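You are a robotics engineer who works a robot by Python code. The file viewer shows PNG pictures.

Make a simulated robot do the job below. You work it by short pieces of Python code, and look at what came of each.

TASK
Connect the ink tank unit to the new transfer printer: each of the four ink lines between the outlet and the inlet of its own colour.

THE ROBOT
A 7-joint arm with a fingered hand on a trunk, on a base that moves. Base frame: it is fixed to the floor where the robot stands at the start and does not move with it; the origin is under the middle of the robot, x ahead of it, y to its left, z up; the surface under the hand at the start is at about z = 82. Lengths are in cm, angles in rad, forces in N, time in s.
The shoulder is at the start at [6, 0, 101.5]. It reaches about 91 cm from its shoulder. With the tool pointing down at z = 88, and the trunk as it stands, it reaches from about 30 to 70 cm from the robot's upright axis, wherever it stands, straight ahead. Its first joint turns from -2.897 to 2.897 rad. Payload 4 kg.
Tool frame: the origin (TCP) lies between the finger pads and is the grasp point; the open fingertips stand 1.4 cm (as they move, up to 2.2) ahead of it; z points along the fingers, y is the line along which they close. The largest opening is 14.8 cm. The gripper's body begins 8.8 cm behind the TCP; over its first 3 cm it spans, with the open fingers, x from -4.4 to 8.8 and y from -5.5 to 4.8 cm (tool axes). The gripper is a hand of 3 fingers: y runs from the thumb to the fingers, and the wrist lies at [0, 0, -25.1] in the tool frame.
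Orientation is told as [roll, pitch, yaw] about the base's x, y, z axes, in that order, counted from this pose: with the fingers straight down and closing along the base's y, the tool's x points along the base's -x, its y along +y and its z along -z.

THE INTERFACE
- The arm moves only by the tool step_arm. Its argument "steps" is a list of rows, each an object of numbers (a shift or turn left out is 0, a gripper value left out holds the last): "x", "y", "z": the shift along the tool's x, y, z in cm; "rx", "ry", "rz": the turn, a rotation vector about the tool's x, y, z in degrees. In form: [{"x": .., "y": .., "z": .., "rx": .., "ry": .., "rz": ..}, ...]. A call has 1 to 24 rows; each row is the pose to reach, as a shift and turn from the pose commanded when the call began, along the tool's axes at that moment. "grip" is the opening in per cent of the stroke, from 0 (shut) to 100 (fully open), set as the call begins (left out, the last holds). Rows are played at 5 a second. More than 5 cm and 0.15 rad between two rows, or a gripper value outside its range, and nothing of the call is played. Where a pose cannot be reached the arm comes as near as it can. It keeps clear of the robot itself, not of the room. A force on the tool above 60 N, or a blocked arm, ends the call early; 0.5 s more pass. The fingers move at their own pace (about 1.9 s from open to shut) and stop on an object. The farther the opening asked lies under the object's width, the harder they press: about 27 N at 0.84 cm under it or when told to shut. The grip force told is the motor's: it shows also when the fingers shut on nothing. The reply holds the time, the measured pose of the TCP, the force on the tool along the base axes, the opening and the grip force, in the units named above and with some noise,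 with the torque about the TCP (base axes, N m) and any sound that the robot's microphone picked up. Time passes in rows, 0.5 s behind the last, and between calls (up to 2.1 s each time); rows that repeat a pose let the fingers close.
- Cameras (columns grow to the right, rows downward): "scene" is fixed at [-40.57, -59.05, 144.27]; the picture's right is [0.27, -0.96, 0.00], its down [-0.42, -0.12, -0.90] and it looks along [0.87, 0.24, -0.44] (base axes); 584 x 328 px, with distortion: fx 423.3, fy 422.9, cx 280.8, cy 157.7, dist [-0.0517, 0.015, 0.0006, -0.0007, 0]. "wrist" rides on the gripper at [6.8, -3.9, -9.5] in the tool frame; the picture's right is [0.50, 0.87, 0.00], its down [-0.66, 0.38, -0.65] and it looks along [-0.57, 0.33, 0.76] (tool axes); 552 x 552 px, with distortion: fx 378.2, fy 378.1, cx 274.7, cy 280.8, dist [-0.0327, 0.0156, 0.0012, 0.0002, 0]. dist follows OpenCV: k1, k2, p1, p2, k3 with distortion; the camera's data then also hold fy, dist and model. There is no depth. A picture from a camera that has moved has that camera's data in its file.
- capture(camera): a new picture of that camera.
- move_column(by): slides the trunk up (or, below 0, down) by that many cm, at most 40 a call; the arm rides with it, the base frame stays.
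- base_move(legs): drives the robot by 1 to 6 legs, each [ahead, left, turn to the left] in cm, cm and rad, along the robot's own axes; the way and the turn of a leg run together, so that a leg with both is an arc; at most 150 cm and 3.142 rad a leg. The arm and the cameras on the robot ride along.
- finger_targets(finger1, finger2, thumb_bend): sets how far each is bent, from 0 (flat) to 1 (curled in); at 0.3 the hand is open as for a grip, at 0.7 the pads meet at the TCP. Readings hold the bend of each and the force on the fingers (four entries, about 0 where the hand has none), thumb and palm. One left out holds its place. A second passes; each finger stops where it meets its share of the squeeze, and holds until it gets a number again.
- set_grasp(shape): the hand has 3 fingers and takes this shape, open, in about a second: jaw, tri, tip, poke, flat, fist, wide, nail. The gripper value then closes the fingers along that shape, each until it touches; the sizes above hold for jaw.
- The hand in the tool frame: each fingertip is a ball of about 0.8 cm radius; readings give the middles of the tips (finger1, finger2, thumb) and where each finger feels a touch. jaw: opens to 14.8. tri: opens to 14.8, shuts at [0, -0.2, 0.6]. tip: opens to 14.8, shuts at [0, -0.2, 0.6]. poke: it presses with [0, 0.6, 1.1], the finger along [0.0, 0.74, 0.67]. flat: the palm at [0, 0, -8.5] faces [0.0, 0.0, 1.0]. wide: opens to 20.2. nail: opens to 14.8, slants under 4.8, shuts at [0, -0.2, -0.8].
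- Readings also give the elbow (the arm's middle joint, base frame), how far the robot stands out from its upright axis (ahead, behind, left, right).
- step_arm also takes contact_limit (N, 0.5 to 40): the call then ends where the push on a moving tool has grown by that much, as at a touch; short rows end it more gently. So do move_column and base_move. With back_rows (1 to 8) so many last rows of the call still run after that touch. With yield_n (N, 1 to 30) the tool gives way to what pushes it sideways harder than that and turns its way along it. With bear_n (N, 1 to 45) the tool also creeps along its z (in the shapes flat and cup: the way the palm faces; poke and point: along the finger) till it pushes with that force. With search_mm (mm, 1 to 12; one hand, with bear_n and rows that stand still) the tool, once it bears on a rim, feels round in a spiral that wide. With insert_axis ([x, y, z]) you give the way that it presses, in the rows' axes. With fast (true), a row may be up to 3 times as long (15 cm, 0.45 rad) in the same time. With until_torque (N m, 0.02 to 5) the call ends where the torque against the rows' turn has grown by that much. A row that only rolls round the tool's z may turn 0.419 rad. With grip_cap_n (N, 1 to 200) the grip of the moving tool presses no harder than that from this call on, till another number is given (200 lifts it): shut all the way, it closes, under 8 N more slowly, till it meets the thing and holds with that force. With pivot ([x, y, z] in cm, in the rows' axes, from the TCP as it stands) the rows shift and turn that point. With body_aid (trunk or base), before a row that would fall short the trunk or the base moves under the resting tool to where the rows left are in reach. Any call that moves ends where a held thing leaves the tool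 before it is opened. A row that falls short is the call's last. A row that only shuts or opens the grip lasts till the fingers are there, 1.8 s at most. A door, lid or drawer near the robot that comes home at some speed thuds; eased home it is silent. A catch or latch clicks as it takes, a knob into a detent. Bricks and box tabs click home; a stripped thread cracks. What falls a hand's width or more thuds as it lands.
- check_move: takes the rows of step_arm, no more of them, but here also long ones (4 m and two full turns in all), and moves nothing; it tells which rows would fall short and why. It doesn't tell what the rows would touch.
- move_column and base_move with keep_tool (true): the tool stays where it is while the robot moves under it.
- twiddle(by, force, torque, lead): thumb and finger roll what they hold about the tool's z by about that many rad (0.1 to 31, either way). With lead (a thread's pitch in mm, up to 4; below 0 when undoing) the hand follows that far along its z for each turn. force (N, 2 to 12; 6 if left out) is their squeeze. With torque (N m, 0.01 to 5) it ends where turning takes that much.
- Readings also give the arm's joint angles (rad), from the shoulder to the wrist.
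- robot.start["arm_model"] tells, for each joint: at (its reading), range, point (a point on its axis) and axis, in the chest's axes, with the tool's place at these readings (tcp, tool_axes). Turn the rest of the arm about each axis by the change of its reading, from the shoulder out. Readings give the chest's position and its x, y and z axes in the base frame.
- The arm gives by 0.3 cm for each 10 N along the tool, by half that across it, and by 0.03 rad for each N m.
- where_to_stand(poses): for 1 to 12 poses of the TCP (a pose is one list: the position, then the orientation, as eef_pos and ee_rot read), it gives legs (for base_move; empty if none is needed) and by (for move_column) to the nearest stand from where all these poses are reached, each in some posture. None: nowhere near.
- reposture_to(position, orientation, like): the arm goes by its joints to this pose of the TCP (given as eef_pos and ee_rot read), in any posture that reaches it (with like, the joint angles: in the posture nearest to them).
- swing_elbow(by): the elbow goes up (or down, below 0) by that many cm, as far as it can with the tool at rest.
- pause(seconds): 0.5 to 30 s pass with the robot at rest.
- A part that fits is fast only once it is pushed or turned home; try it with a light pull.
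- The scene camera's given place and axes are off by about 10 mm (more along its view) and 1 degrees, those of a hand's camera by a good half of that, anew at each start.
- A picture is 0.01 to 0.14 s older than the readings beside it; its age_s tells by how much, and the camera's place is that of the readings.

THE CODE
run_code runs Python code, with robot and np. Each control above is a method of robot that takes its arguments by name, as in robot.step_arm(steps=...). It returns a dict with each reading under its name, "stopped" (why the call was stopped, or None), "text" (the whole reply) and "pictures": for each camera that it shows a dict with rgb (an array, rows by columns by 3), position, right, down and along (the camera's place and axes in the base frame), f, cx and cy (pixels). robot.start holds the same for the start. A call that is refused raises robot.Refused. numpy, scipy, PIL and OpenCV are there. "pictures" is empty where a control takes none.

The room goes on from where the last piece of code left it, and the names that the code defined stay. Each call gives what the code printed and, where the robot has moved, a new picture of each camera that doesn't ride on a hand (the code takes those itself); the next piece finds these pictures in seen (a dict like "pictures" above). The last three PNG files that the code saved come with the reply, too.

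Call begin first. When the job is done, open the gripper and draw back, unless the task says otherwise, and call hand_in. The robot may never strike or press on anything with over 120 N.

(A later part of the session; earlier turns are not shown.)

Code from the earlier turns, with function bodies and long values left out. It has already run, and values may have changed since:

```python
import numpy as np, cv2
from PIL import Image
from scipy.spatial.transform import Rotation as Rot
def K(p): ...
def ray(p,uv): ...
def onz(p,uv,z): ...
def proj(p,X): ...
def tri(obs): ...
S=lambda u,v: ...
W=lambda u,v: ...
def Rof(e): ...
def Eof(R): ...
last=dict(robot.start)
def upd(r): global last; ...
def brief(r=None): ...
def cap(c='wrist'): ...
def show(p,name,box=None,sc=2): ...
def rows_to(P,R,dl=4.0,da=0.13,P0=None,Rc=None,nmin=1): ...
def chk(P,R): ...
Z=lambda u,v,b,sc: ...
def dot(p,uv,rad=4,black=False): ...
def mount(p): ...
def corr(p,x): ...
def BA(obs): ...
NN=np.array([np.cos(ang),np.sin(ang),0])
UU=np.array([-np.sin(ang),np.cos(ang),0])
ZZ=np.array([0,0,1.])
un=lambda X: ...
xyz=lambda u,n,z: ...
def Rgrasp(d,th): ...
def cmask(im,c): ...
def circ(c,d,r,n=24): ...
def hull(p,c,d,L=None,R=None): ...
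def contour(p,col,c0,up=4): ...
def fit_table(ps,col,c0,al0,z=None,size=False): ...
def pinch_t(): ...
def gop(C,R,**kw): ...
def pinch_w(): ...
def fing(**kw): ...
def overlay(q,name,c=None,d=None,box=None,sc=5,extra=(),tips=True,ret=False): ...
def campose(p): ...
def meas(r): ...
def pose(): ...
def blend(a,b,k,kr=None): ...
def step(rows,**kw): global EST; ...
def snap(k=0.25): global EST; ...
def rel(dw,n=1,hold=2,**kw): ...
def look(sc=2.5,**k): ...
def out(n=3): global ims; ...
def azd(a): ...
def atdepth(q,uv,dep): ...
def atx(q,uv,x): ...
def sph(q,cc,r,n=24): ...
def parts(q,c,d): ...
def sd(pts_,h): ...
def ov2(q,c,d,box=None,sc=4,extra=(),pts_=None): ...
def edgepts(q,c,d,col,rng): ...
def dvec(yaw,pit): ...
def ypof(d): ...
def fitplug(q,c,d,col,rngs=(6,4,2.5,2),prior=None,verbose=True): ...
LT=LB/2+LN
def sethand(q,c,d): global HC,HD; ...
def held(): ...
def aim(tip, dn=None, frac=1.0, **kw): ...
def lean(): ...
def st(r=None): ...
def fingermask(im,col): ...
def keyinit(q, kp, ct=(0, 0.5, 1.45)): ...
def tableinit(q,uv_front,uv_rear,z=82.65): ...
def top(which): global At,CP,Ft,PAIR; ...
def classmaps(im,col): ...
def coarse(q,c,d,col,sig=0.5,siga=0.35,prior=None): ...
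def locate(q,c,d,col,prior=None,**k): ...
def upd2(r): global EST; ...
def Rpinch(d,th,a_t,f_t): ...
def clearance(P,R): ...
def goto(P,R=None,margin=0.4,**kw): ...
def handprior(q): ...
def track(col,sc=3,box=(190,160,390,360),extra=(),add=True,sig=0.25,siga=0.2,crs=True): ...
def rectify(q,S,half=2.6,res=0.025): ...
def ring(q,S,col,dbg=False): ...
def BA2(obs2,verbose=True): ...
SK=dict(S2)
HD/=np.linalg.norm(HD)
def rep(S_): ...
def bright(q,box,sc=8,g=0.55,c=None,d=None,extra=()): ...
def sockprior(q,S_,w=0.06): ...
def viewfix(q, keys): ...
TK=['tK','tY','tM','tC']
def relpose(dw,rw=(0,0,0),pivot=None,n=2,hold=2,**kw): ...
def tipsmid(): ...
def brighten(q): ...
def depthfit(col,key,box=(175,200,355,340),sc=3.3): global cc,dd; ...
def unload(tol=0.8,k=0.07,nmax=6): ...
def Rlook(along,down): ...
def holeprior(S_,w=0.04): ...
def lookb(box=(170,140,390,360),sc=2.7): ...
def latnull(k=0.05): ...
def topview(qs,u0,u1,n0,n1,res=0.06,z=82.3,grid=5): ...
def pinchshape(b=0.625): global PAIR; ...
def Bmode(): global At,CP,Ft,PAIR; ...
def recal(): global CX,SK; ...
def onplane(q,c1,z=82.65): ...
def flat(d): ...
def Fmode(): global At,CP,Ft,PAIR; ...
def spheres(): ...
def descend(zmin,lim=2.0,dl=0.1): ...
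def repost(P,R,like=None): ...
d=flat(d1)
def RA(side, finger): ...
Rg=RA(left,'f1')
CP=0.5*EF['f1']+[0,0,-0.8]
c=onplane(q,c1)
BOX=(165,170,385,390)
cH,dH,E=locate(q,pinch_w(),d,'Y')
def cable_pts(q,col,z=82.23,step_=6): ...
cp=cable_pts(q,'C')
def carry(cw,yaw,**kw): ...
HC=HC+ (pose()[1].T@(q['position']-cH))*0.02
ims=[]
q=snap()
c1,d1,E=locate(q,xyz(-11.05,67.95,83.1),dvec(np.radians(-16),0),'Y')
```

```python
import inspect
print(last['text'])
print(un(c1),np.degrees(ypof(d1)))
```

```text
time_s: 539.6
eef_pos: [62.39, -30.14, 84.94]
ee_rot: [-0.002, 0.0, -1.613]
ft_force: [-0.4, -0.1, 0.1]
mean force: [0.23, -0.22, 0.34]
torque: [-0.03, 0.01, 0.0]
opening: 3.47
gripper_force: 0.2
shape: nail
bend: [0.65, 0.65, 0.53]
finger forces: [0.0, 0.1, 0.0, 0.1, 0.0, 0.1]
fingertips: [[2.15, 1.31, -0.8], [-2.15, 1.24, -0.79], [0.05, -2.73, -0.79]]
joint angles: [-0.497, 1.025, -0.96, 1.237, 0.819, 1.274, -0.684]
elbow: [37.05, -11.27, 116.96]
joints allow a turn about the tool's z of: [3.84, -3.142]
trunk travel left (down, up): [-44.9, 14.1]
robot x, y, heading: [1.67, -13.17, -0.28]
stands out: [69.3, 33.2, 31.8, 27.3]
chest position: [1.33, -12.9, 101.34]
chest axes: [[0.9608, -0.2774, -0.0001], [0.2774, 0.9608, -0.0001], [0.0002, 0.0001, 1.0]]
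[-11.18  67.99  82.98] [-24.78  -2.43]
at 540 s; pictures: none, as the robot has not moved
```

```python
ims=[]
goto(pose()[0]+ZZ*5-NN*2)
upd(robot.set_grasp(shape='tip')); pinchshape(0.625)
Rg=Rgrasp(d1,28)
print(chk(c1-0.55*d1+ZZ*3.5-Rg@CP,Rg)); print(clearance(c1-0.55*d1-Rg@CP,Rg))
gop(c1-0.55*d1+ZZ*3.5,Rg)
q=snap(); c2,d2,E=locate(q,c1,d1,'Y'); ims.append(ov2(q,c2,d2,(130,130,430,430),3,pts_=E)); 
print(un(onplane(q,c2,82.98)))
out(); st(); print(last['joint angles'])
```

```text
goto [-11.54  66.29  89.82] err 0.18 cm 0.1 deg stop  F(u,n,z) [-0.05 -0.39 -0.01] []
{'finger1': 0.625, 'finger2': 0.625, 'thumb_bend': 1.0} -> [0.62, 0.62, 1.0] [[1.98, 1.11, 0.52], [-1.99, 1.11, 0.56], [-0.03, 2.81, -3.61]] [0.0, 0.0, 0.0, 0.0, 0.1, 0.1] gf 0.1 F [0.3, 0.9, 0.4] None
every row is in reach
fingertips at the last pose, as now bent (base frame): [[63.3, -28.1, 86.7], [60.7, -31.1, 86.7], [61.6, -29.2, 91.5]]
(np.float64(6.343073591257471), 'f2mid-printer')
goto [-10.57  66.67  86.71] err 0.06 cm 0.2 deg stop  F(u,n,z) [-0.01  0.23  0.18] []
fit Y centre [-11.22  68.08  82.84] tool [-0.01 -0.47  4.19] yaw -24.4 pitch -1.7 tip [-12.15  70.13  82.78] med 0.19 [112, 16, 56]
[-11.08  68.    82.98]
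t 548.7 pinch [-10.94  67.5   86.56] F [-0.01  0.23  0.18] op 3.65 gf 0.1 tips [[1.98, 1.11, 0.52], [-1.99, 1.11, 0.56], [-0.04, 2.89, -3.8]] ff [0.1, 0.1, 0.2, 0.1, 0.0, 0.0] touch None stop  []
[-0.962, 0.902, -1.196, 1.827, 1.065, 0.641, -0.236]
at 549 s; pictures: scene, w.png
```

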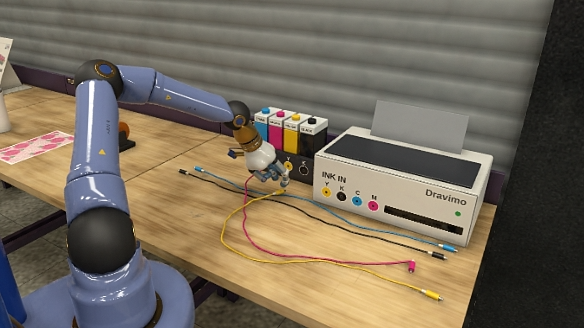

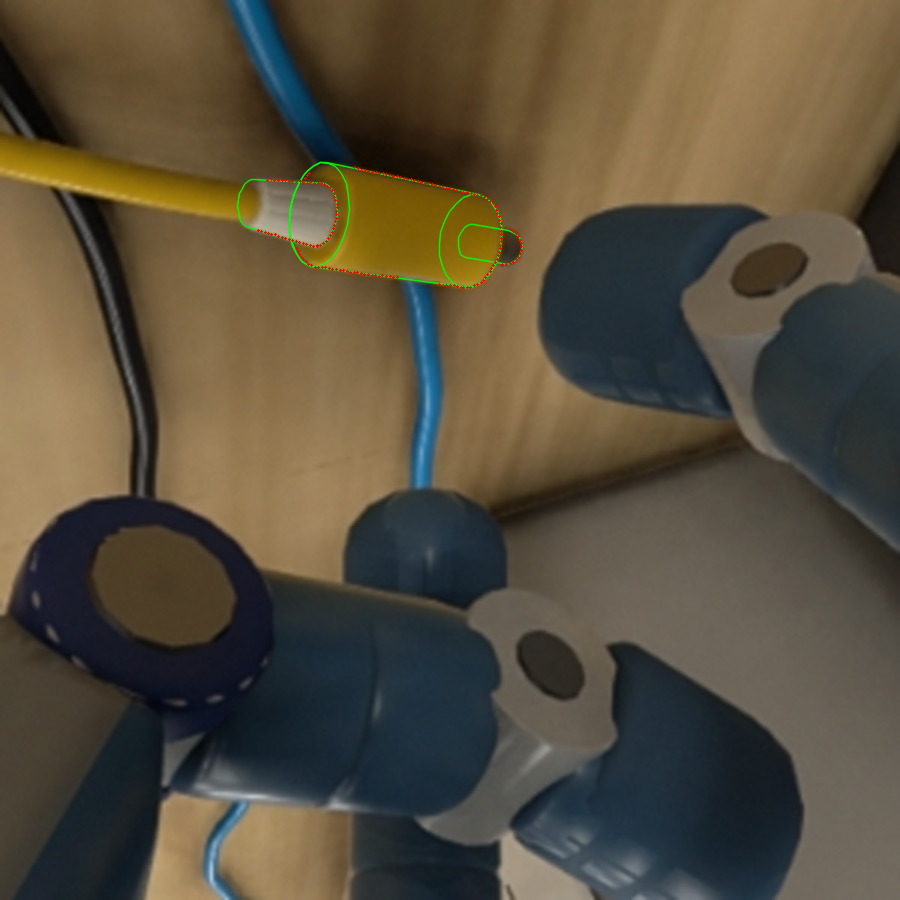

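```python
c1=np.array(onplane(q,c2,82.98)); d1=d2
Rg=Rgrasp(d1,28)
G=c1-0.5*flat(d1); G[2]=83.07
gop(G+ZZ*1.2,Rg)
q=snap(); c2,d2,E=locate(q,c1,d1,'Y'); ims.append(ov2(q,c2,d2,(150,150,400,400),3,pts_=E)); 
c2=onplane(q,c2,82.98); print(un(c2)); G=c2-0.5*flat(d2); G[2]=83.07
gop(G,Rg,contact_limit=2); st()
print('tipsmid',un(tipsmid()))
q=snap(); c3,d3,E=locate(q,c2,d2,'Y'); ims.append(ov2(q,c3,d3,(150,150,400,400),3,pts_=E)); 
out()
```

```text
goto [-10.5   66.73  84.47] err 0.17 cm 0.3 deg stop  F(u,n,z) [ 0.17  0.35 -0.38] []
fit Y centre [-11.21  67.99  82.96] tool [-0.11  0.52  2.06] yaw -24.7 pitch -2.2 tip [-12.15  70.03  82.87] med 0.22 [93, 0, 63]
[-11.18  67.98  82.98]
goto [-10.6   66.7   83.27] err 0.12 cm 0.3 deg stop  F(u,n,z) [-0.14  0.15  0.16] []
t 550.8 pinch [-10.96  67.51  83.05] F [-0.14  0.15  0.16] op 3.67 gf 0.2 tips [[1.98, 1.11, 0.52], [-1.99, 1.11, 0.56], [-0.04, 2.89, -3.8]] ff [0.1, 0.1, 0.0, 0.0, 0.1, 0.1] touch None stop  []
tipsmid [-11.1   67.82  83.3 ]
fit Y centre [-11.2   67.97  82.97] tool [-0.03  1.12  0.92] yaw -24.6 pitch -2.3 tip [-12.14  70.01  82.88] med 0.22 [93, 12, 70]
at 551 s; pictures: scene, w.png
```

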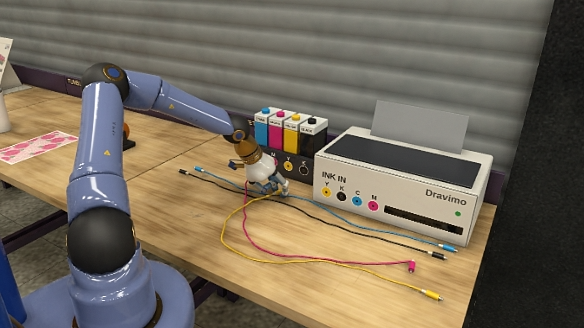

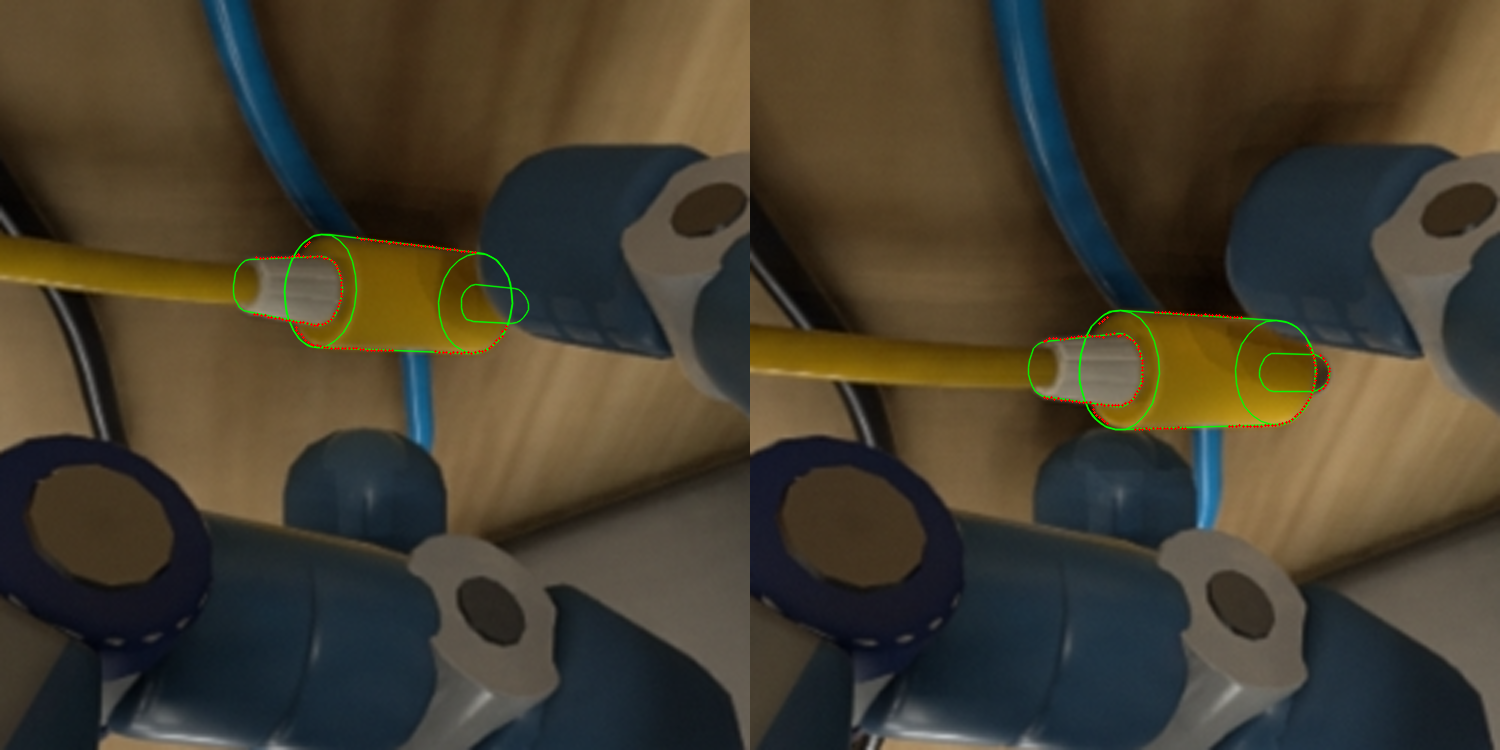

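```python
fing(finger1=0.73,finger2=0.73); upd(robot.pause(seconds=0.5)); st()
rel(ZZ*0.5,n=2); st()
rel(ZZ*1.0,n=2); st()
sethand(q,c3,d3)
q,c,d=track('Y',sig=0.4); print(HC,HD); out()
```

```text
{'finger1': 0.73, 'finger2': 0.73} -> [0.68, 0.68, 1.0] [[1.1, 0.32, 0.62], [-1.11, 0.32, 0.57], [0.0, 2.71, -4.03]] [7.6, 8.9, 0.0, 0.1, 0.0, 0.0] gf 8.4 F [0.2, -0.6, 3.5] None
t 552.5 pinch [-10.95  67.51  83.06] F [-0.73 -0.21  2.86] op 3.86 gf 8.1 tips [[1.1, 0.32, 0.62], [-1.11, 0.32, 0.57], [0.0, 2.71, -4.03]] ff [7.6, 9.0, 0.0, 0.1, 0.0, 0.0] touch [[0.51, 0.22, 0.6], [-0.77, 0.28, 0.73], None] stop  []
t 553.3 pinch [-10.93  67.51  83.58] F [ 0.12 -0.3  -0.32] op 3.87 gf 7.3 tips [[1.1, 0.32, 0.62], [-1.11, 0.32, 0.57], [0.0, 2.71, -4.03]] ff [7.2, 7.2, 0.0, 0.0, 0.0, 0.0] touch [[0.57, 0.37, 0.56], [-0.64, 0.29, 0.62], None] stop  []
t 554.2 pinch [-10.93  67.51  84.54] F [ 0.42  0.13 -0.18] op 3.87 gf 7.2 tips [[1.1, 0.32, 0.62], [-1.11, 0.32, 0.57], [0.0, 2.71, -4.03]] ff [7.1, 7.2, 0.1, 0.0, 0.1, 0.0] touch [[0.63, 0.29, 0.56], [-0.71, 0.28, 0.6], None] stop  []
fit Y centre [-10.96  67.49  84.3 ] tool [-0.02  0.57  0.81] yaw -25.0 pitch -1.9 tip [-11.91  69.53  84.23] med 0.17 [47, 3, 62]
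[-0.02  0.57  0.81] [-0.01  0.86  0.5 ]
at 554 s; pictures: scene, w.png
```

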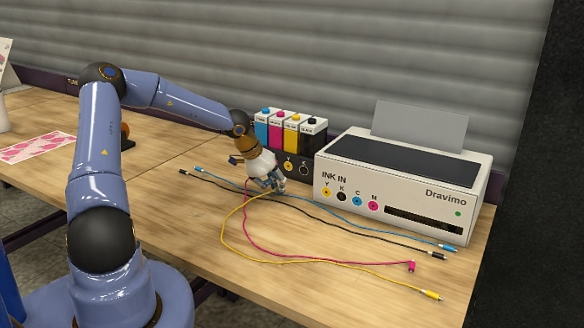

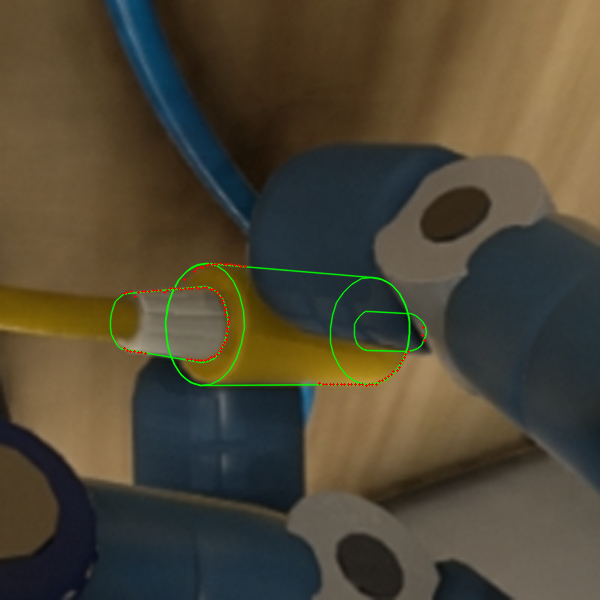

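```python
S_=SK['tY']
goto(pose()[0]+ZZ*2.0)
aim(S_-NN*4.0); st()
q,c,d=track('Y',extra=[S_],box=(170,160,420,380)); rep(S_); print(viewfix(q,TK)[1])
aim(S_-NN*1.5); 
q,c,d=track('Y',extra=[S_],box=(170,160,420,380)); rep(S_); print(viewfix(q,TK)[1],clearance(*pose()))
show(q,'full.png',sc=1.5)
out()
```

```text
goto [-10.58  66.69  86.75] err 0.20 cm 0.6 deg stop  F(u,n,z) [ 0.09 -0.03  0.42] []
goto [-7.95 70.97 86.9 ] err 0.02 cm 0.2 deg stop  F(u,n,z) [ 0.25  0.2  -0.31] []
t 556.8 pinch [-7.93 71.88 86.73] F [ 0.25  0.2  -0.31] op 3.86 gf 7.5 tips [[1.1, 0.32, 0.62], [-1.11, 0.32, 0.57], [0.0, 2.71, -4.03]] ff [7.3, 7.1, 0.0, 0.0, 0.0, 0.1] touch [[0.61, 0.37, 0.64], [-0.75, 0.32, 0.61], None] stop  []
fit Y centre [-8.09 72.07 86.37] tool [-0.18  0.7   1.06] yaw 1.5 pitch 1.9 tip [-8.03 74.31 86.44] med 0.23 [55, 6, 62]
   tip-socket (u,n,z) [-0.08 -3.8  -0.05] yaw/pitch [1.45 1.87] lean 30.0
[-0.07  0.   -0.05]
goto [-7.76 73.25 87.09] err 0.12 cm 0.2 deg stop  F(u,n,z) [0.5  0.71 0.02] []
fit Y centre [-7.94 74.33 86.54] tool [-0.12  0.68  0.99] yaw 0.3 pitch 0.4 tip [-7.93 76.58 86.55] med 0.21 [59, 4, 65]
   tip-socket (u,n,z) [ 0.02 -1.53  0.07] yaw/pitch [0.3  0.37] lean 28.2
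[-0.02  0.   -0.1 ] (np.float64(2.9711010625395886), 'f1dj-tank')
at 558 s; pictures: scene, full.png, w.png
```

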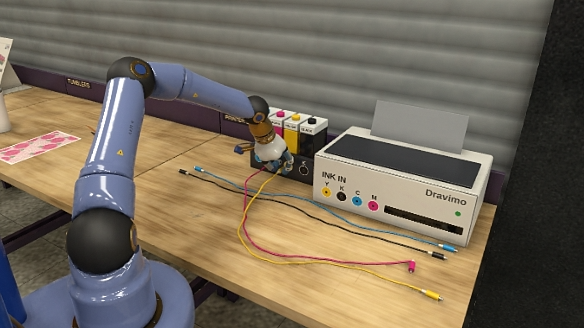

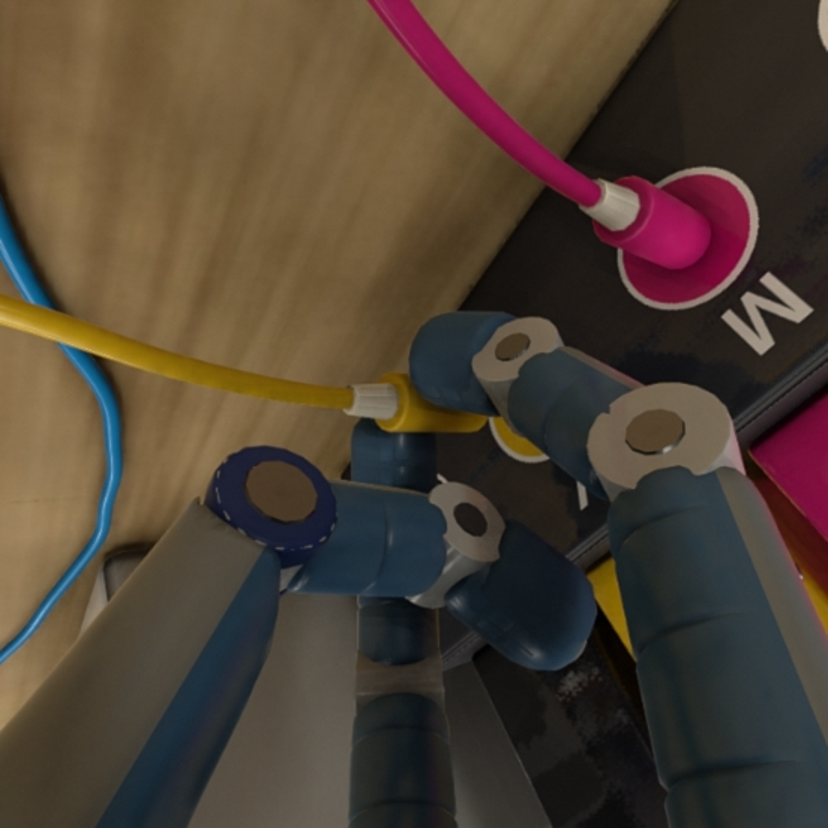

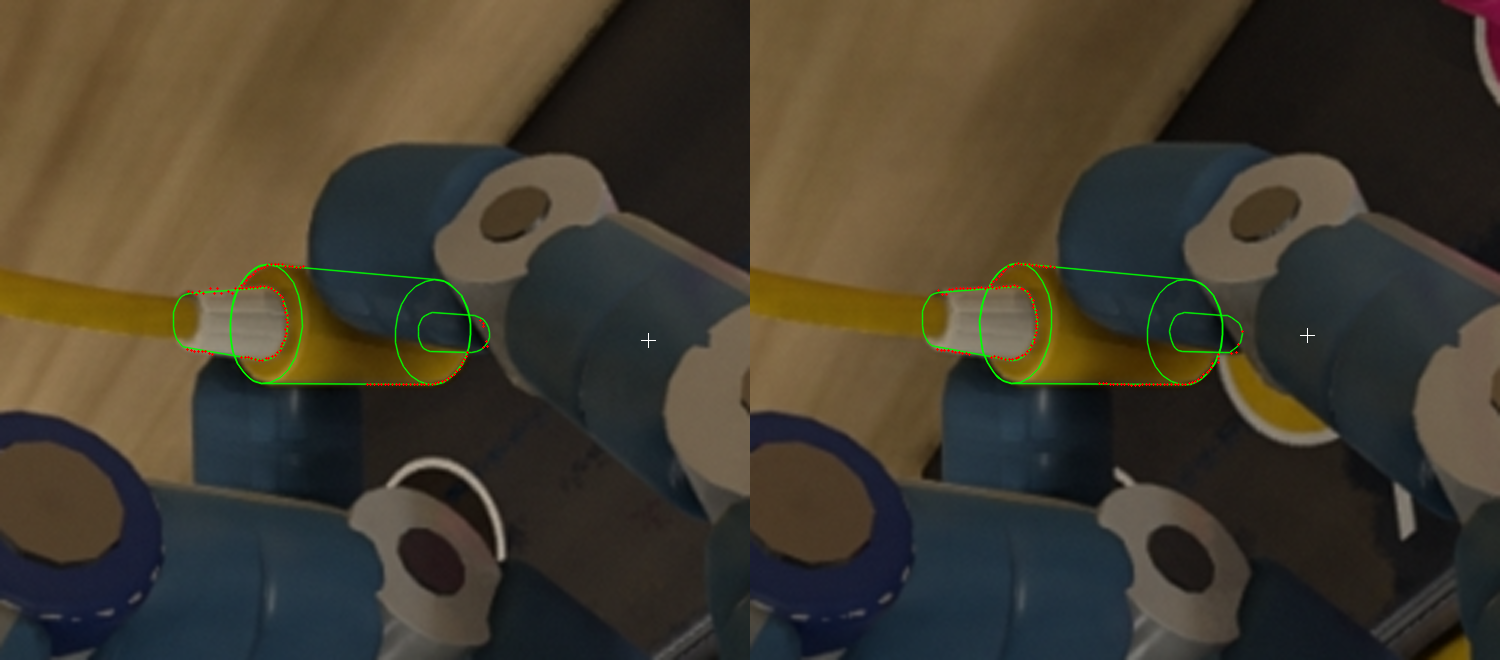

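```python
HC=np.array([-0.05,0.64,0.9])
Sa=S_+ZZ*(-0.08)
aim(Sa-NN*0.5,margin=0.1); rep(Sa)
r=rel(NN*0.6,n=6,hold=3,contact_limit=3); st(); rep(Sa)
cc,dd=held(); depthfit('Y','tY')
r=rel(NN*0.25+latnull(),n=3,hold=3); rep(Sa); depthfit('Y','tY')
out()
```

```text
goto [-7.88 74.38 86.9 ] err 0.17 cm 0.2 deg stop  F(u,n,z) [-0.11 -0.01 -0.55] []
   tip-socket (u,n,z) [ 0.03 -0.5   0.02] yaw/pitch [-0.01 -0.01] lean 27.8
t 560.5 pinch [-7.89 75.88 86.71] F [ 0.17 -0.98 -0.08] op 3.87 gf 7.0 tips [[0.99, 0.21, 0.65], [-1.11, 0.32, 0.57], [0.0, 2.71, -4.03]] ff [7.1, 6.9, 0.1, 0.0, 0.1, 0.0] touch [[0.58, 0.26, 0.6], [-0.61, 0.22, 0.55], None] stop  []
   tip-socket (u,n,z) [0.01 0.1  0.02] yaw/pitch [-0.01  0.02] lean 27.8
  depth -0.08 yaw 0.2 pitch 1.4 fix [ 0.   -0.    0.01] F [ 0.17 -0.98 -0.08] ff [7.1, 6.9] tips [[0.99, 0.21, 0.65], [-1.11, 0.32, 0.57]] touch [[0.58, 0.26, 0.6], [-0.61, 0.22, 0.55], None] None []
   tip-socket (u,n,z) [-0.02  0.33  0.02] yaw/pitch [0.01 0.03] lean 27.8
  depth 0.01 yaw -0.6 pitch 1.5 fix [-0.02 -0.    0.02] F [-0.16 -2.31  0.55] ff [7.1, 7.1] tips [[1.13, 0.13, 0.64], [-1.26, 0.21, 0.58]] touch [[0.6, 0.21, 0.55], [-0.72, 0.24, 0.59], None] None []
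at 562 s; pictures: scene, w.png
```

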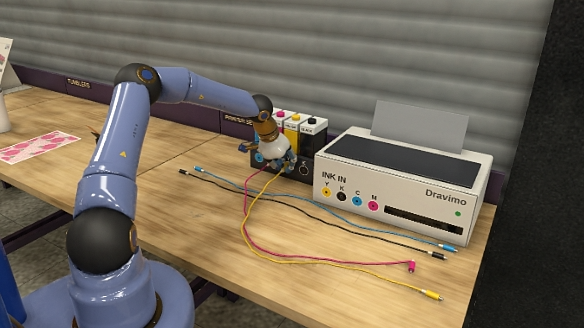

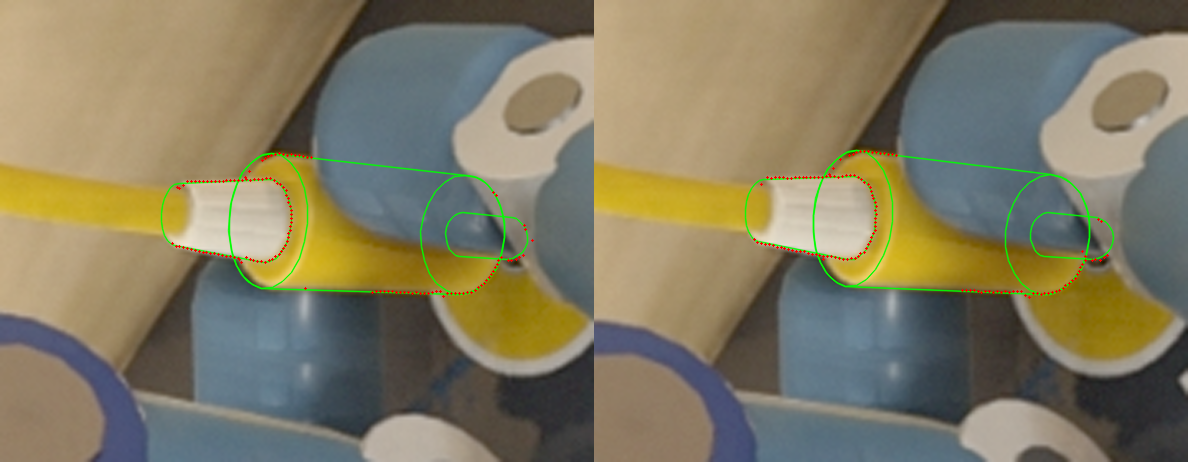

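```python
q,e=viewfix(snap(),TK); print(e)
for k in TK: print(k, (lambda o: None if o is None else (un(o[0]-SK[k]),o[1:]))(ring(q,SK[k],k[1])))
q2=brighten(q)
box=(300,250,370,320); sc=12
im=ov2(q2,None,None,box,sc)
T=lambda uv:np.round(((np.array(uv)-box[:2]+.5)*sc-.5)).astype(np.int32)
im2=im.copy()
for r_ in (0.3,1.385): cv2.polylines(im2,[T(proj(q,circ(S_,NN,r_,48)))],True,(255,0,0),1,cv2.LINE_AA)
c,d=held()
for h in parts(q,cc,dd): cv2.polylines(im2,[T(h[0])],True,(0,255,0),1,cv2.LINE_AA)
Image.fromarray(np.hstack([im,im2])).save('w.png')
```

```text
[-0.03 -0.   -0.01]
tK None
tY (array([ 0.2 ,  0.  , -0.18]), (np.float64(1.6352351204289939), np.float64(0.3611111111111111), np.float64(0.02525580000896556)))
tM (array([-0.,  0.,  0.]), (np.float64(1.403169788223739), np.float64(0.8333333333333334), np.float64(0.006943185065843548)))
tC None
at 562 s; pictures: w.png
```

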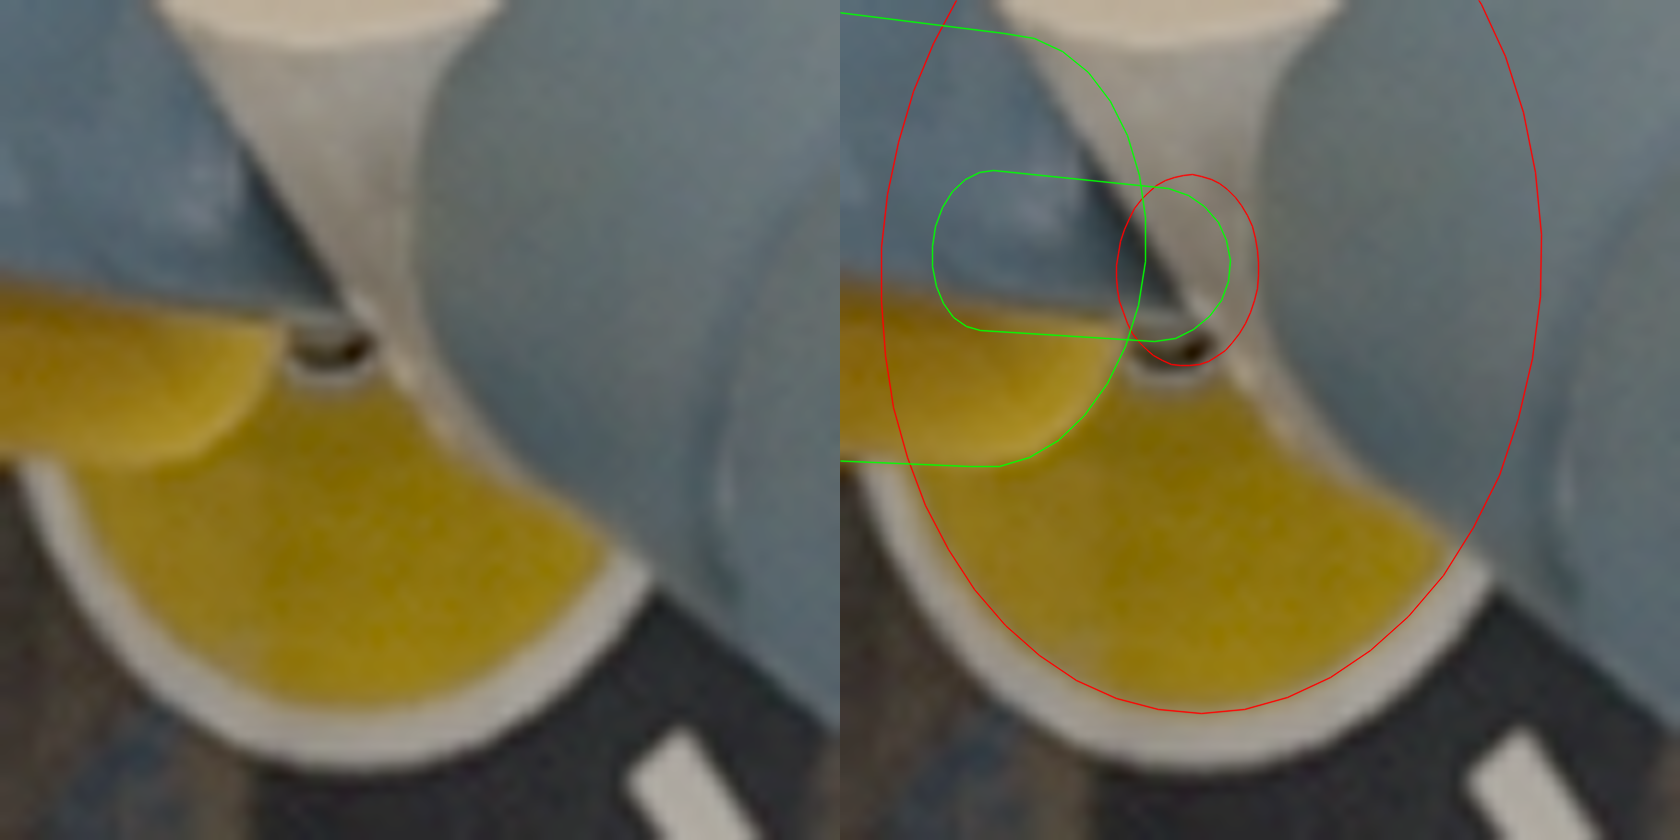

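```python
r=rel(NN*0.12+ZZ*0.06-UU*0.03,n=2,hold=3); depthfit('Y','tY')
for i in range(4):
    r=rel(NN*0.2+latnull(),n=2,hold=3); dep=depthfit('Y','tY')
    F=np.array(last['mean force'])@NN
    if dep>0.45 or F<-6.5: break
out()
```

```text
depth 0.02 yaw -1.2 pitch 0.8 fix [-0.04 -0.    0.01] F [ 0.08 -3.38 -0.01] ff [7.2, 7.1] tips [[1.13, 0.13, 0.64], [-1.23, 0.12, 0.55]] touch [[0.63, 0.07, 0.53], [-0.72, 0.15, 0.6], None] None []
  depth 0.17 yaw -1.4 pitch 1.3 fix [-0.05  0.   -0.01] F [-0.24 -5.1   0.15] ff [7.4, 7.5] tips [[1.1, 0.0, 0.43], [-1.21, 0.0, 0.64]] touch [[0.57, 0.02, 0.48], [-0.66, -0.02, 0.61], None] None []
  depth 0.24 yaw -2.1 pitch 0.7 fix [-0.08 -0.    0.02] F [-0.36 -5.44  0.27] ff [7.4, 7.7] tips [[1.1, 0.0, 0.43], [-1.25, -0.01, 0.46]] touch [[0.56, 0.03, 0.48], [-0.68, 0.03, 0.6], None] None []
  depth 0.24 yaw 0.4 pitch 0.4 fix [0.03 0.   0.04] F [ 0.06 -6.5   0.36] ff [7.9, 7.6] tips [[1.07, -0.08, 0.51], [-1.26, -0.14, 0.53]] touch [[0.45, -0.06, 0.55], [-0.69, -0.12, 0.52], None] None []
at 566 s; pictures: scene, w.png
```

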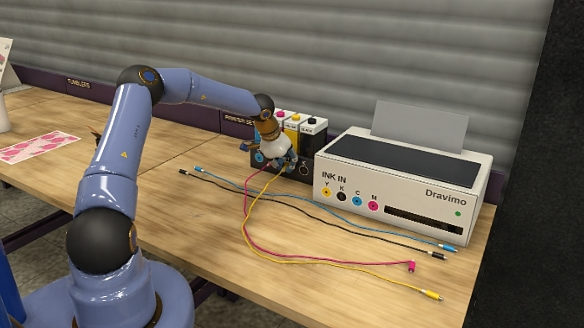

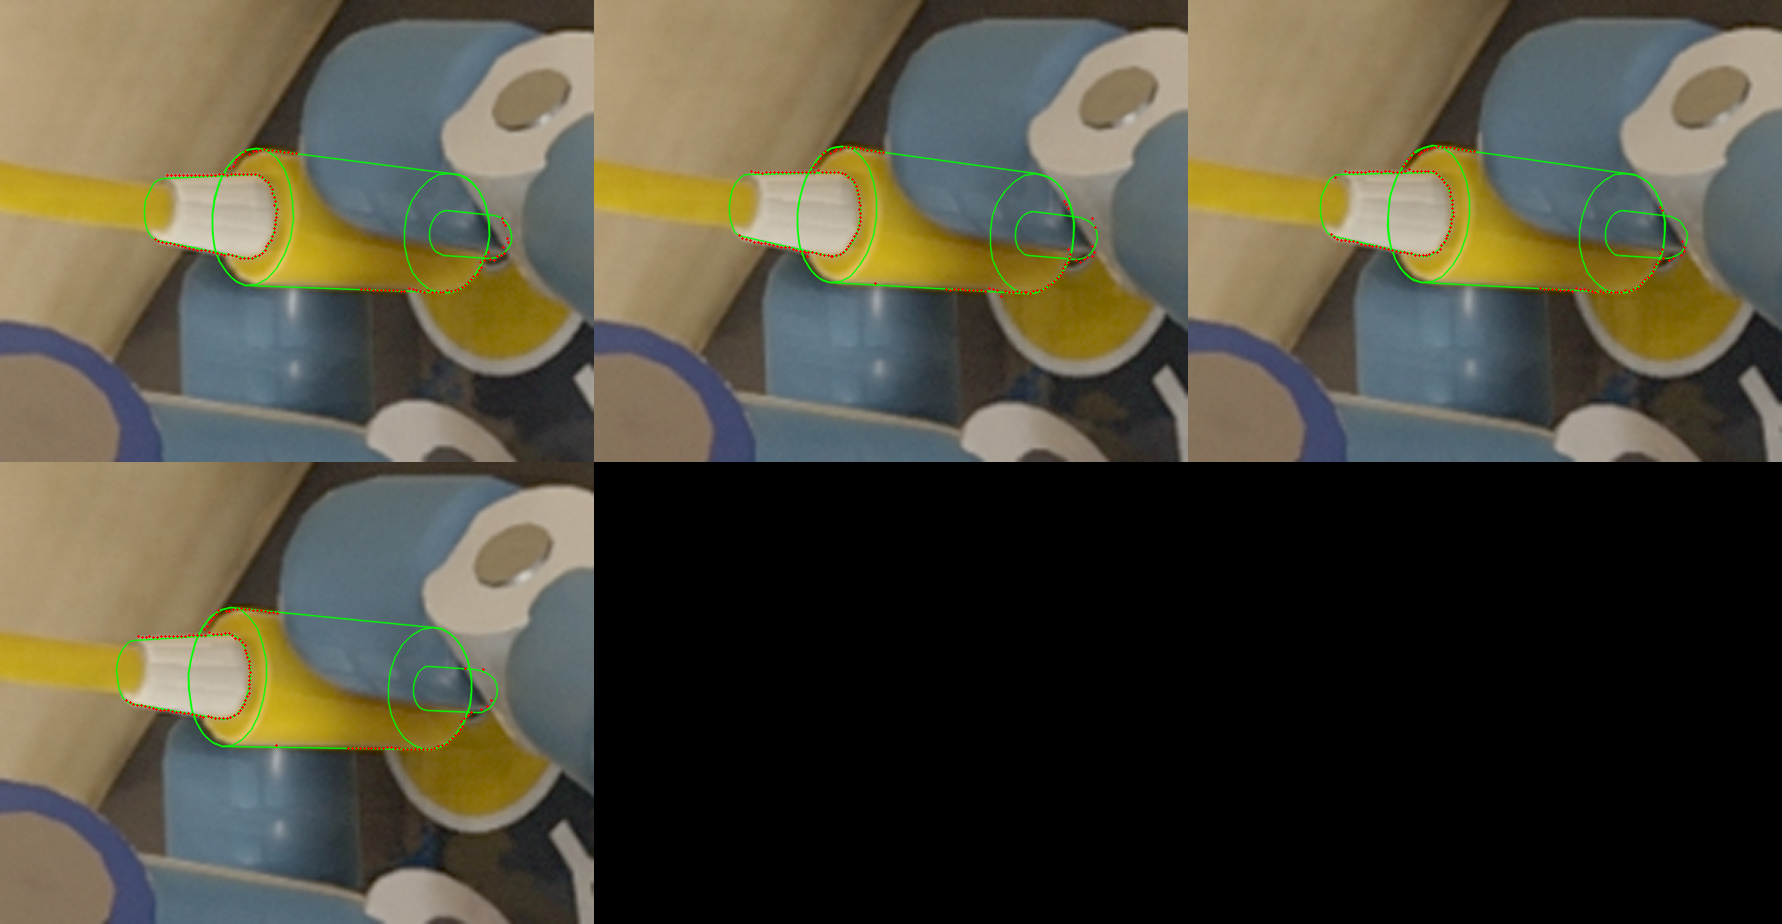

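```python
for i in range(3):
    r=rel(NN*0.2+latnull(),n=2,hold=3); dep=depthfit('Y','tY')
    F=np.array(last['mean force'])@NN
    print('clear',clearance(*pose()))
    if dep>0.48 or F<-8.5: break
out()
```

```text
depth 0.21 yaw 0.5 pitch 0.1 fix [-0.06  0.   -0.03] F [ 0.2  -2.16 -0.09] ff [5.2, 5.2] tips [[0.83, 0.06, 0.47], [-0.84, 0.07, 0.5]] touch [[0.64, -0.07, 0.42], [-0.64, 0.12, 0.53], None] None []
clear (np.float64(0.37083433951423217), 'f1dj-tank')
  depth 0.38 yaw 0.5 pitch 1.5 fix [-0.06  0.    0.02] F [-0.24 -2.49  0.1 ] ff [5.4, 5.6] tips [[0.83, 0.06, 0.47], [-0.84, 0.07, 0.5]] touch [[0.61, 0.0, 0.4], [-0.64, 0.08, 0.52], None] None []
clear (np.float64(0.15091906376100894), 'f1dj-tank')
  depth 0.42 yaw 1.7 pitch 0.5 fix [-0.05 -0.   -0.03] F [ 0.2  -2.9  -0.09] ff [5.5, 5.4] tips [[0.83, 0.06, 0.47], [-0.84, 0.07, 0.5]] touch [[0.57, 0.0, 0.43], [-0.62, 0.0, 0.44], None] None []
clear (np.float64(-0.0793114083972597), 'f1dj-tank')
at 574 s; pictures: scene, w.png
```

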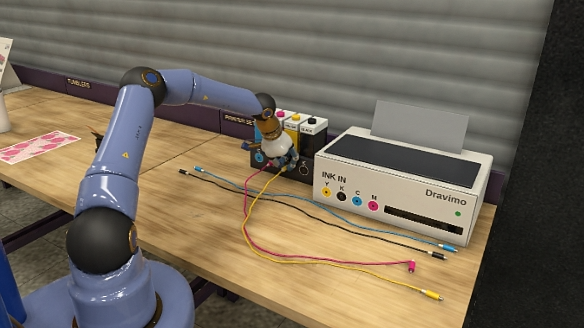

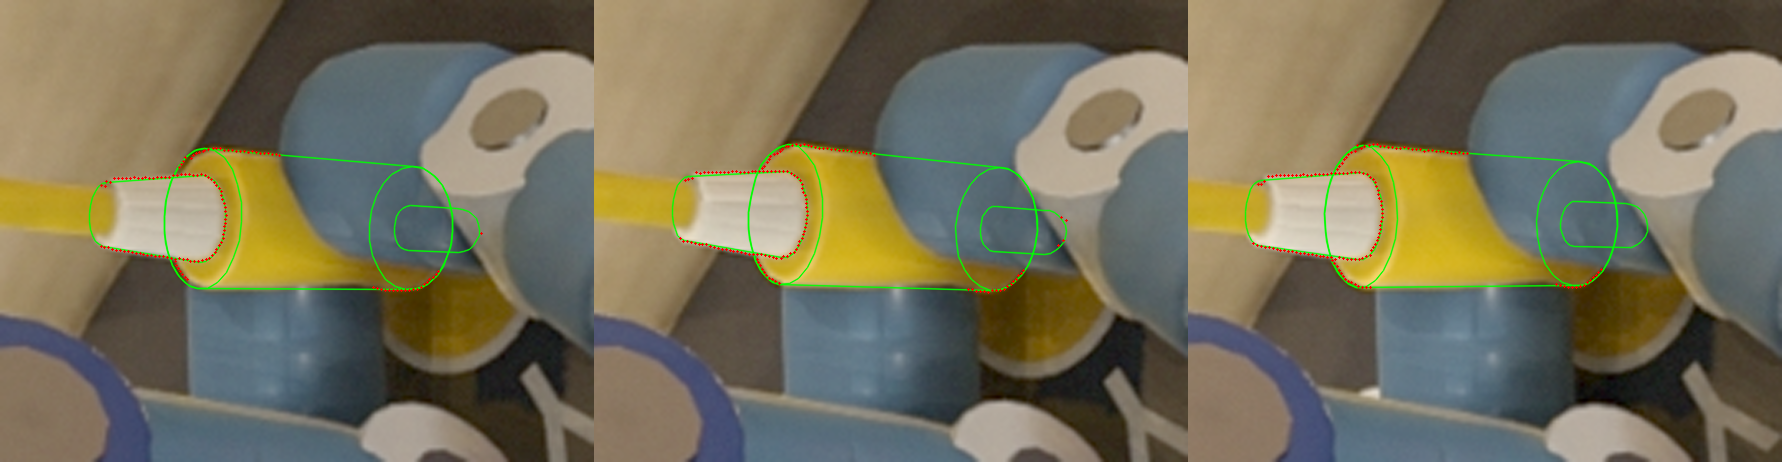

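```python
for i in range(3):
    r=rel(-NN*0.15,n=2,hold=3); dep=depthfit('Y','tY')
out()
```

```text
depth 0.35 yaw 2.3 pitch 2.7 fix [-0.04  0.    0.02] F [ 0.25 -0.15  0.39] ff [6.0, 5.6] tips [[0.79, 0.04, 0.51], [-0.89, 0.15, 0.49]] touch [[0.66, 0.09, 0.52], [-0.69, 0.23, 0.43], None] None []
  depth 0.30 yaw 1.2 pitch 1.9 fix [-0.08  0.   -0.04] F [-0.5   0.1  -0.36] ff [5.4, 5.8] tips [[0.79, 0.04, 0.51], [-0.89, 0.15, 0.49]] touch [[0.52, 0.14, 0.55], [-0.71, 0.25, 0.49], None] None []
  depth 0.35 yaw 1.4 pitch 2.5 fix [-0.05 -0.    0.04] F [-0.27  2.37 -0.32] ff [5.5, 5.6] tips [[0.72, 0.33, 0.52], [-0.89, 0.22, 0.5]] touch [[0.58, 0.37, 0.52], [-0.59, 0.33, 0.53], None] None []
at 580 s; pictures: scene, w.png
```

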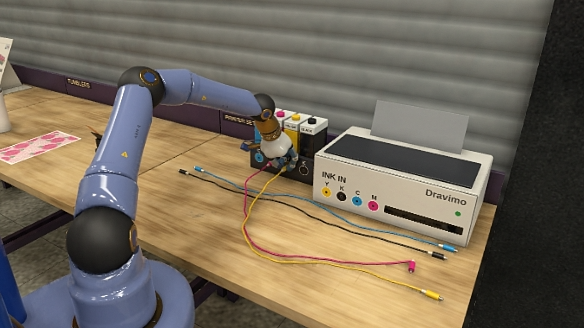

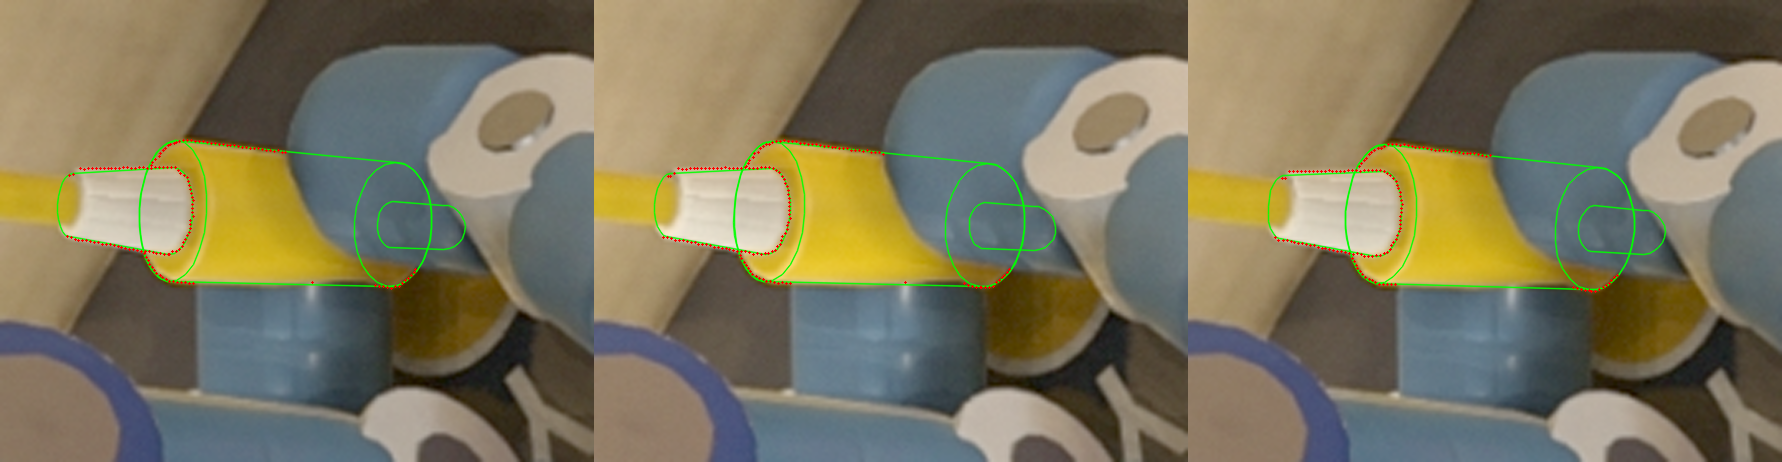

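```python
st(); print(last['bend'],clearance(*pose()))
fing(finger1=0.655,finger2=0.655)
depthfit('Y','tY'); st()
out()
```

```text
t 580.0 pinch [-7.93 77.07 86.76] F [-0.27  2.37 -0.32] op 3.54 gf 5.1 tips [[0.72, 0.33, 0.52], [-0.89, 0.22, 0.5], [0.0, 2.86, -3.85]] ff [5.5, 5.6, 0.1, 0.0, 0.0, 0.0] touch [[0.58, 0.37, 0.52], [-0.59, 0.33, 0.53], None] stop  []
[0.7, 0.7, 1.0] (np.float64(0.20570152017927512), 'f1dj-tank')
{'finger1': 0.655, 'finger2': 0.655} -> [0.66, 0.65, 1.0] [[1.43, 0.84, 0.58], [-1.58, 0.83, 0.56], [-0.04, 2.83, -4.11]] [0.1, 0.1, 0.0, 0.0, 0.0, 0.0] gf 0.0 F [-0.8, -0.3, -0.8] None
  depth 0.25 yaw -0.6 pitch 0.4 fix [-0.03  0.   -0.  ] F [-0.13  0.62 -0.2 ] ff [0.1, 0.1] tips [[1.43, 0.84, 0.58], [-1.58, 0.83, 0.56]] touch None None []
t 581.3 pinch [-7.91 77.04 86.77] F [-0.13  0.62 -0.2 ] op 3.73 gf 0.0 tips [[1.43, 0.84, 0.58], [-1.58, 0.83, 0.56], [-0.04, 2.83, -4.11]] ff [0.1, 0.1, 0.0, 0.0, 0.0, 0.0] touch None stop  []
at 581 s; pictures: scene, w.png
```

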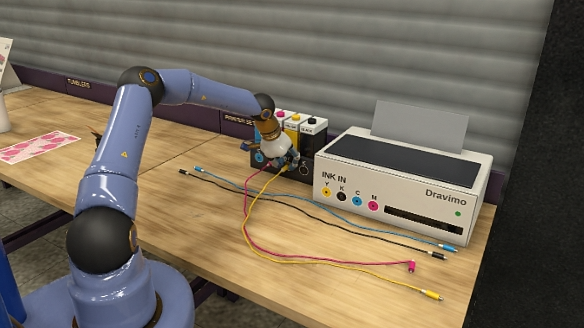

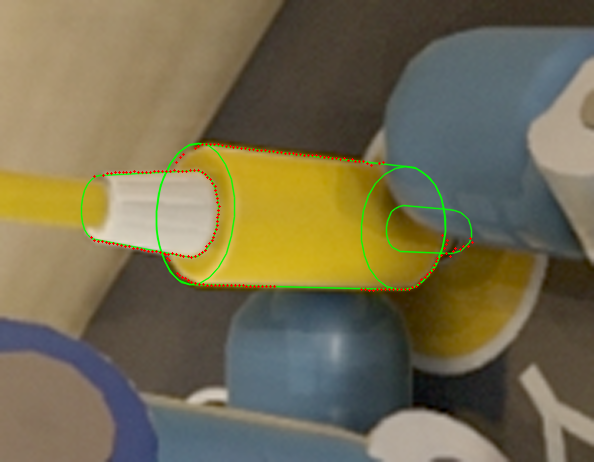

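```python
rel(-NN*0.8,n=2,hold=1); fing(finger1=0.625,finger2=0.625)
goto(pose()[0]-NN*1.0+ZZ*2.5); goto(pose()[0]-NN*4+ZZ*4)
q,e=viewfix(snap(),TK); cc,dd,E=fitplug(brighten(q),S_-NN*(LT-0.3),NN,'Y',prior=holeprior(S_)); print('depth',(cc+dd*LT-S_)@NN,e)
ims.append(ov2(brighten(q),cc,dd,(200,100,500,400),2.5,pts_=E))
step([{}]*8,grip=24,grip_cap_n=200); st()
top('f1'); CP=np.array([0,0,0.6]); Rg=Rgrasp(NN,72)
G=cc-0.75*dd
print(chk(G-4*NN+7*ZZ-Rg@CP,Rg)); print(chk(G-Rg@CP,Rg)); print(clearance(G-Rg@CP,Rg))
out()
```

```text
{'finger1': 0.625, 'finger2': 0.625} -> [0.62, 0.62, 1.0] [[1.99, 1.01, 0.62], [-1.98, 1.24, 0.55], [0.03, 2.79, -3.8]] [0.0, 0.1, 0.1, 0.0, 0.0, 0.0] gf 0.0 F [0.7, -0.6, -0.1] None
goto [-7.88 74.35 89.45] err 0.09 cm 0.1 deg stop  F(u,n,z) [ 0.29 -0.74  0.55] []
goto [-7.88 70.34 93.45] err 0.07 cm 0.1 deg stop  F(u,n,z) [-0.05 -1.06 -0.03] []
fit Y centre [-7.93 76.21 86.5 ] tool [0.08 1.97 8.87] yaw -0.5 pitch -0.2 tip [-7.95 78.46 86.49] med 0.24 [105, 10, 37]
depth 0.33836794870847636 [ 0.01 -0.    0.02]
t 586.9 pinch [-7.88 71.24 93.23] F [-0.14 -0.11 -0.09] op 3.47 gf 0.1 tips [[2.15, 1.24, 0.6], [-2.2, 1.35, 0.59], [-0.02, -2.57, 0.61]] ff [0.0, 0.0, 0.1, 0.0, 0.1, 0.0] touch None stop  []
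every row is in reach
fingertips at the last pose, as now bent (base frame): [[67.2, -27.9, 95.9], [65.4, -29.7, 92.3], [66.6, -25.3, 92.3]]
every row is in reach
fingertips at the last pose, as now bent (base frame): [[71.0, -29.0, 88.9], [69.3, -30.7, 85.3], [70.5, -26.4, 85.3]]
(np.float64(0.9764620098228051), 'f1-tank')
at 587 s; pictures: scene, w.png
```

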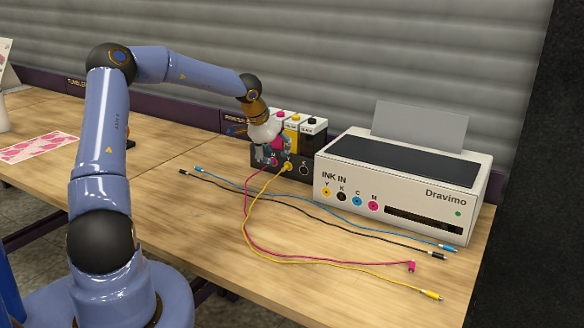

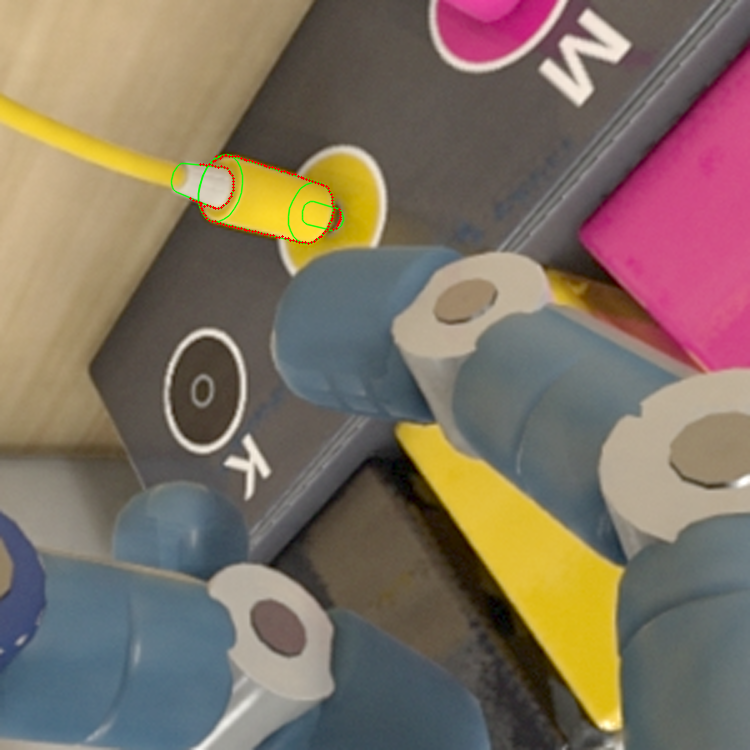

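```python
step([{}]*3,grip=22)
gop(G-4*NN+7*ZZ,Rg)
gop(G-0.5*NN+2.5*ZZ,Rg)
q,e=lookb((100,100,450,450),2)
gop(G,Rg,contact_limit=2); st()
q,e=lookb((100,100,450,450),2)
cc,dd,E=fitplug(brighten(q),cc,dd,'Y',prior=holeprior(S_)); print('depth',(cc+dd*LT-S_)@NN,e)
out()
```

```text
goto [-7.92 70.89 93.69] err 0.14 cm 0.1 deg stop  F(u,n,z) [-0.39 -0.03  0.88] []
goto [-7.92 74.39 89.19] err 3.66 cm 0.4 deg stop stopped in row 3: the arm was blocked (forearm on something  F(u,n,z) [-0.68  0.51 -0.9 ] []
Traceback (most recent call last):
  File "code112", line 3, in <module>
    gop(G-0.5*NN+2.5*ZZ,Rg)
    ~~~^^^^^^^^^^^^^^^^^^^^
  File "code12", line 7, in gop
    def gop(C,R,**kw): return goto(np.array(C)-R@CP,R,**kw)
                              ~~~~^^^^^^^^^^^^^^^^^^^^^^^^^
  File "code52", line 26, in goto
    r=_goto(P,R,**kw)
  File "code42", line 18, in goto
    if 'contact_limit' not in kw and (r['stopped'] or e>1.0): raise RuntimeError('move did not finish: %s'%r['stopped'])
                                                              ^^^^^^^^^^^^^^^^^^^^^^^^^^^^^^^^^^^^^^^^^^^^^^^^^^^^^^^^^^
RuntimeError: move did not finish: stopped in row 3: the arm was blocked (forearm on something outside); the commanded pose is now the measured one
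at 594 s; hardest press of base, trunk or arm so far: 34 N; pictures: scene
```

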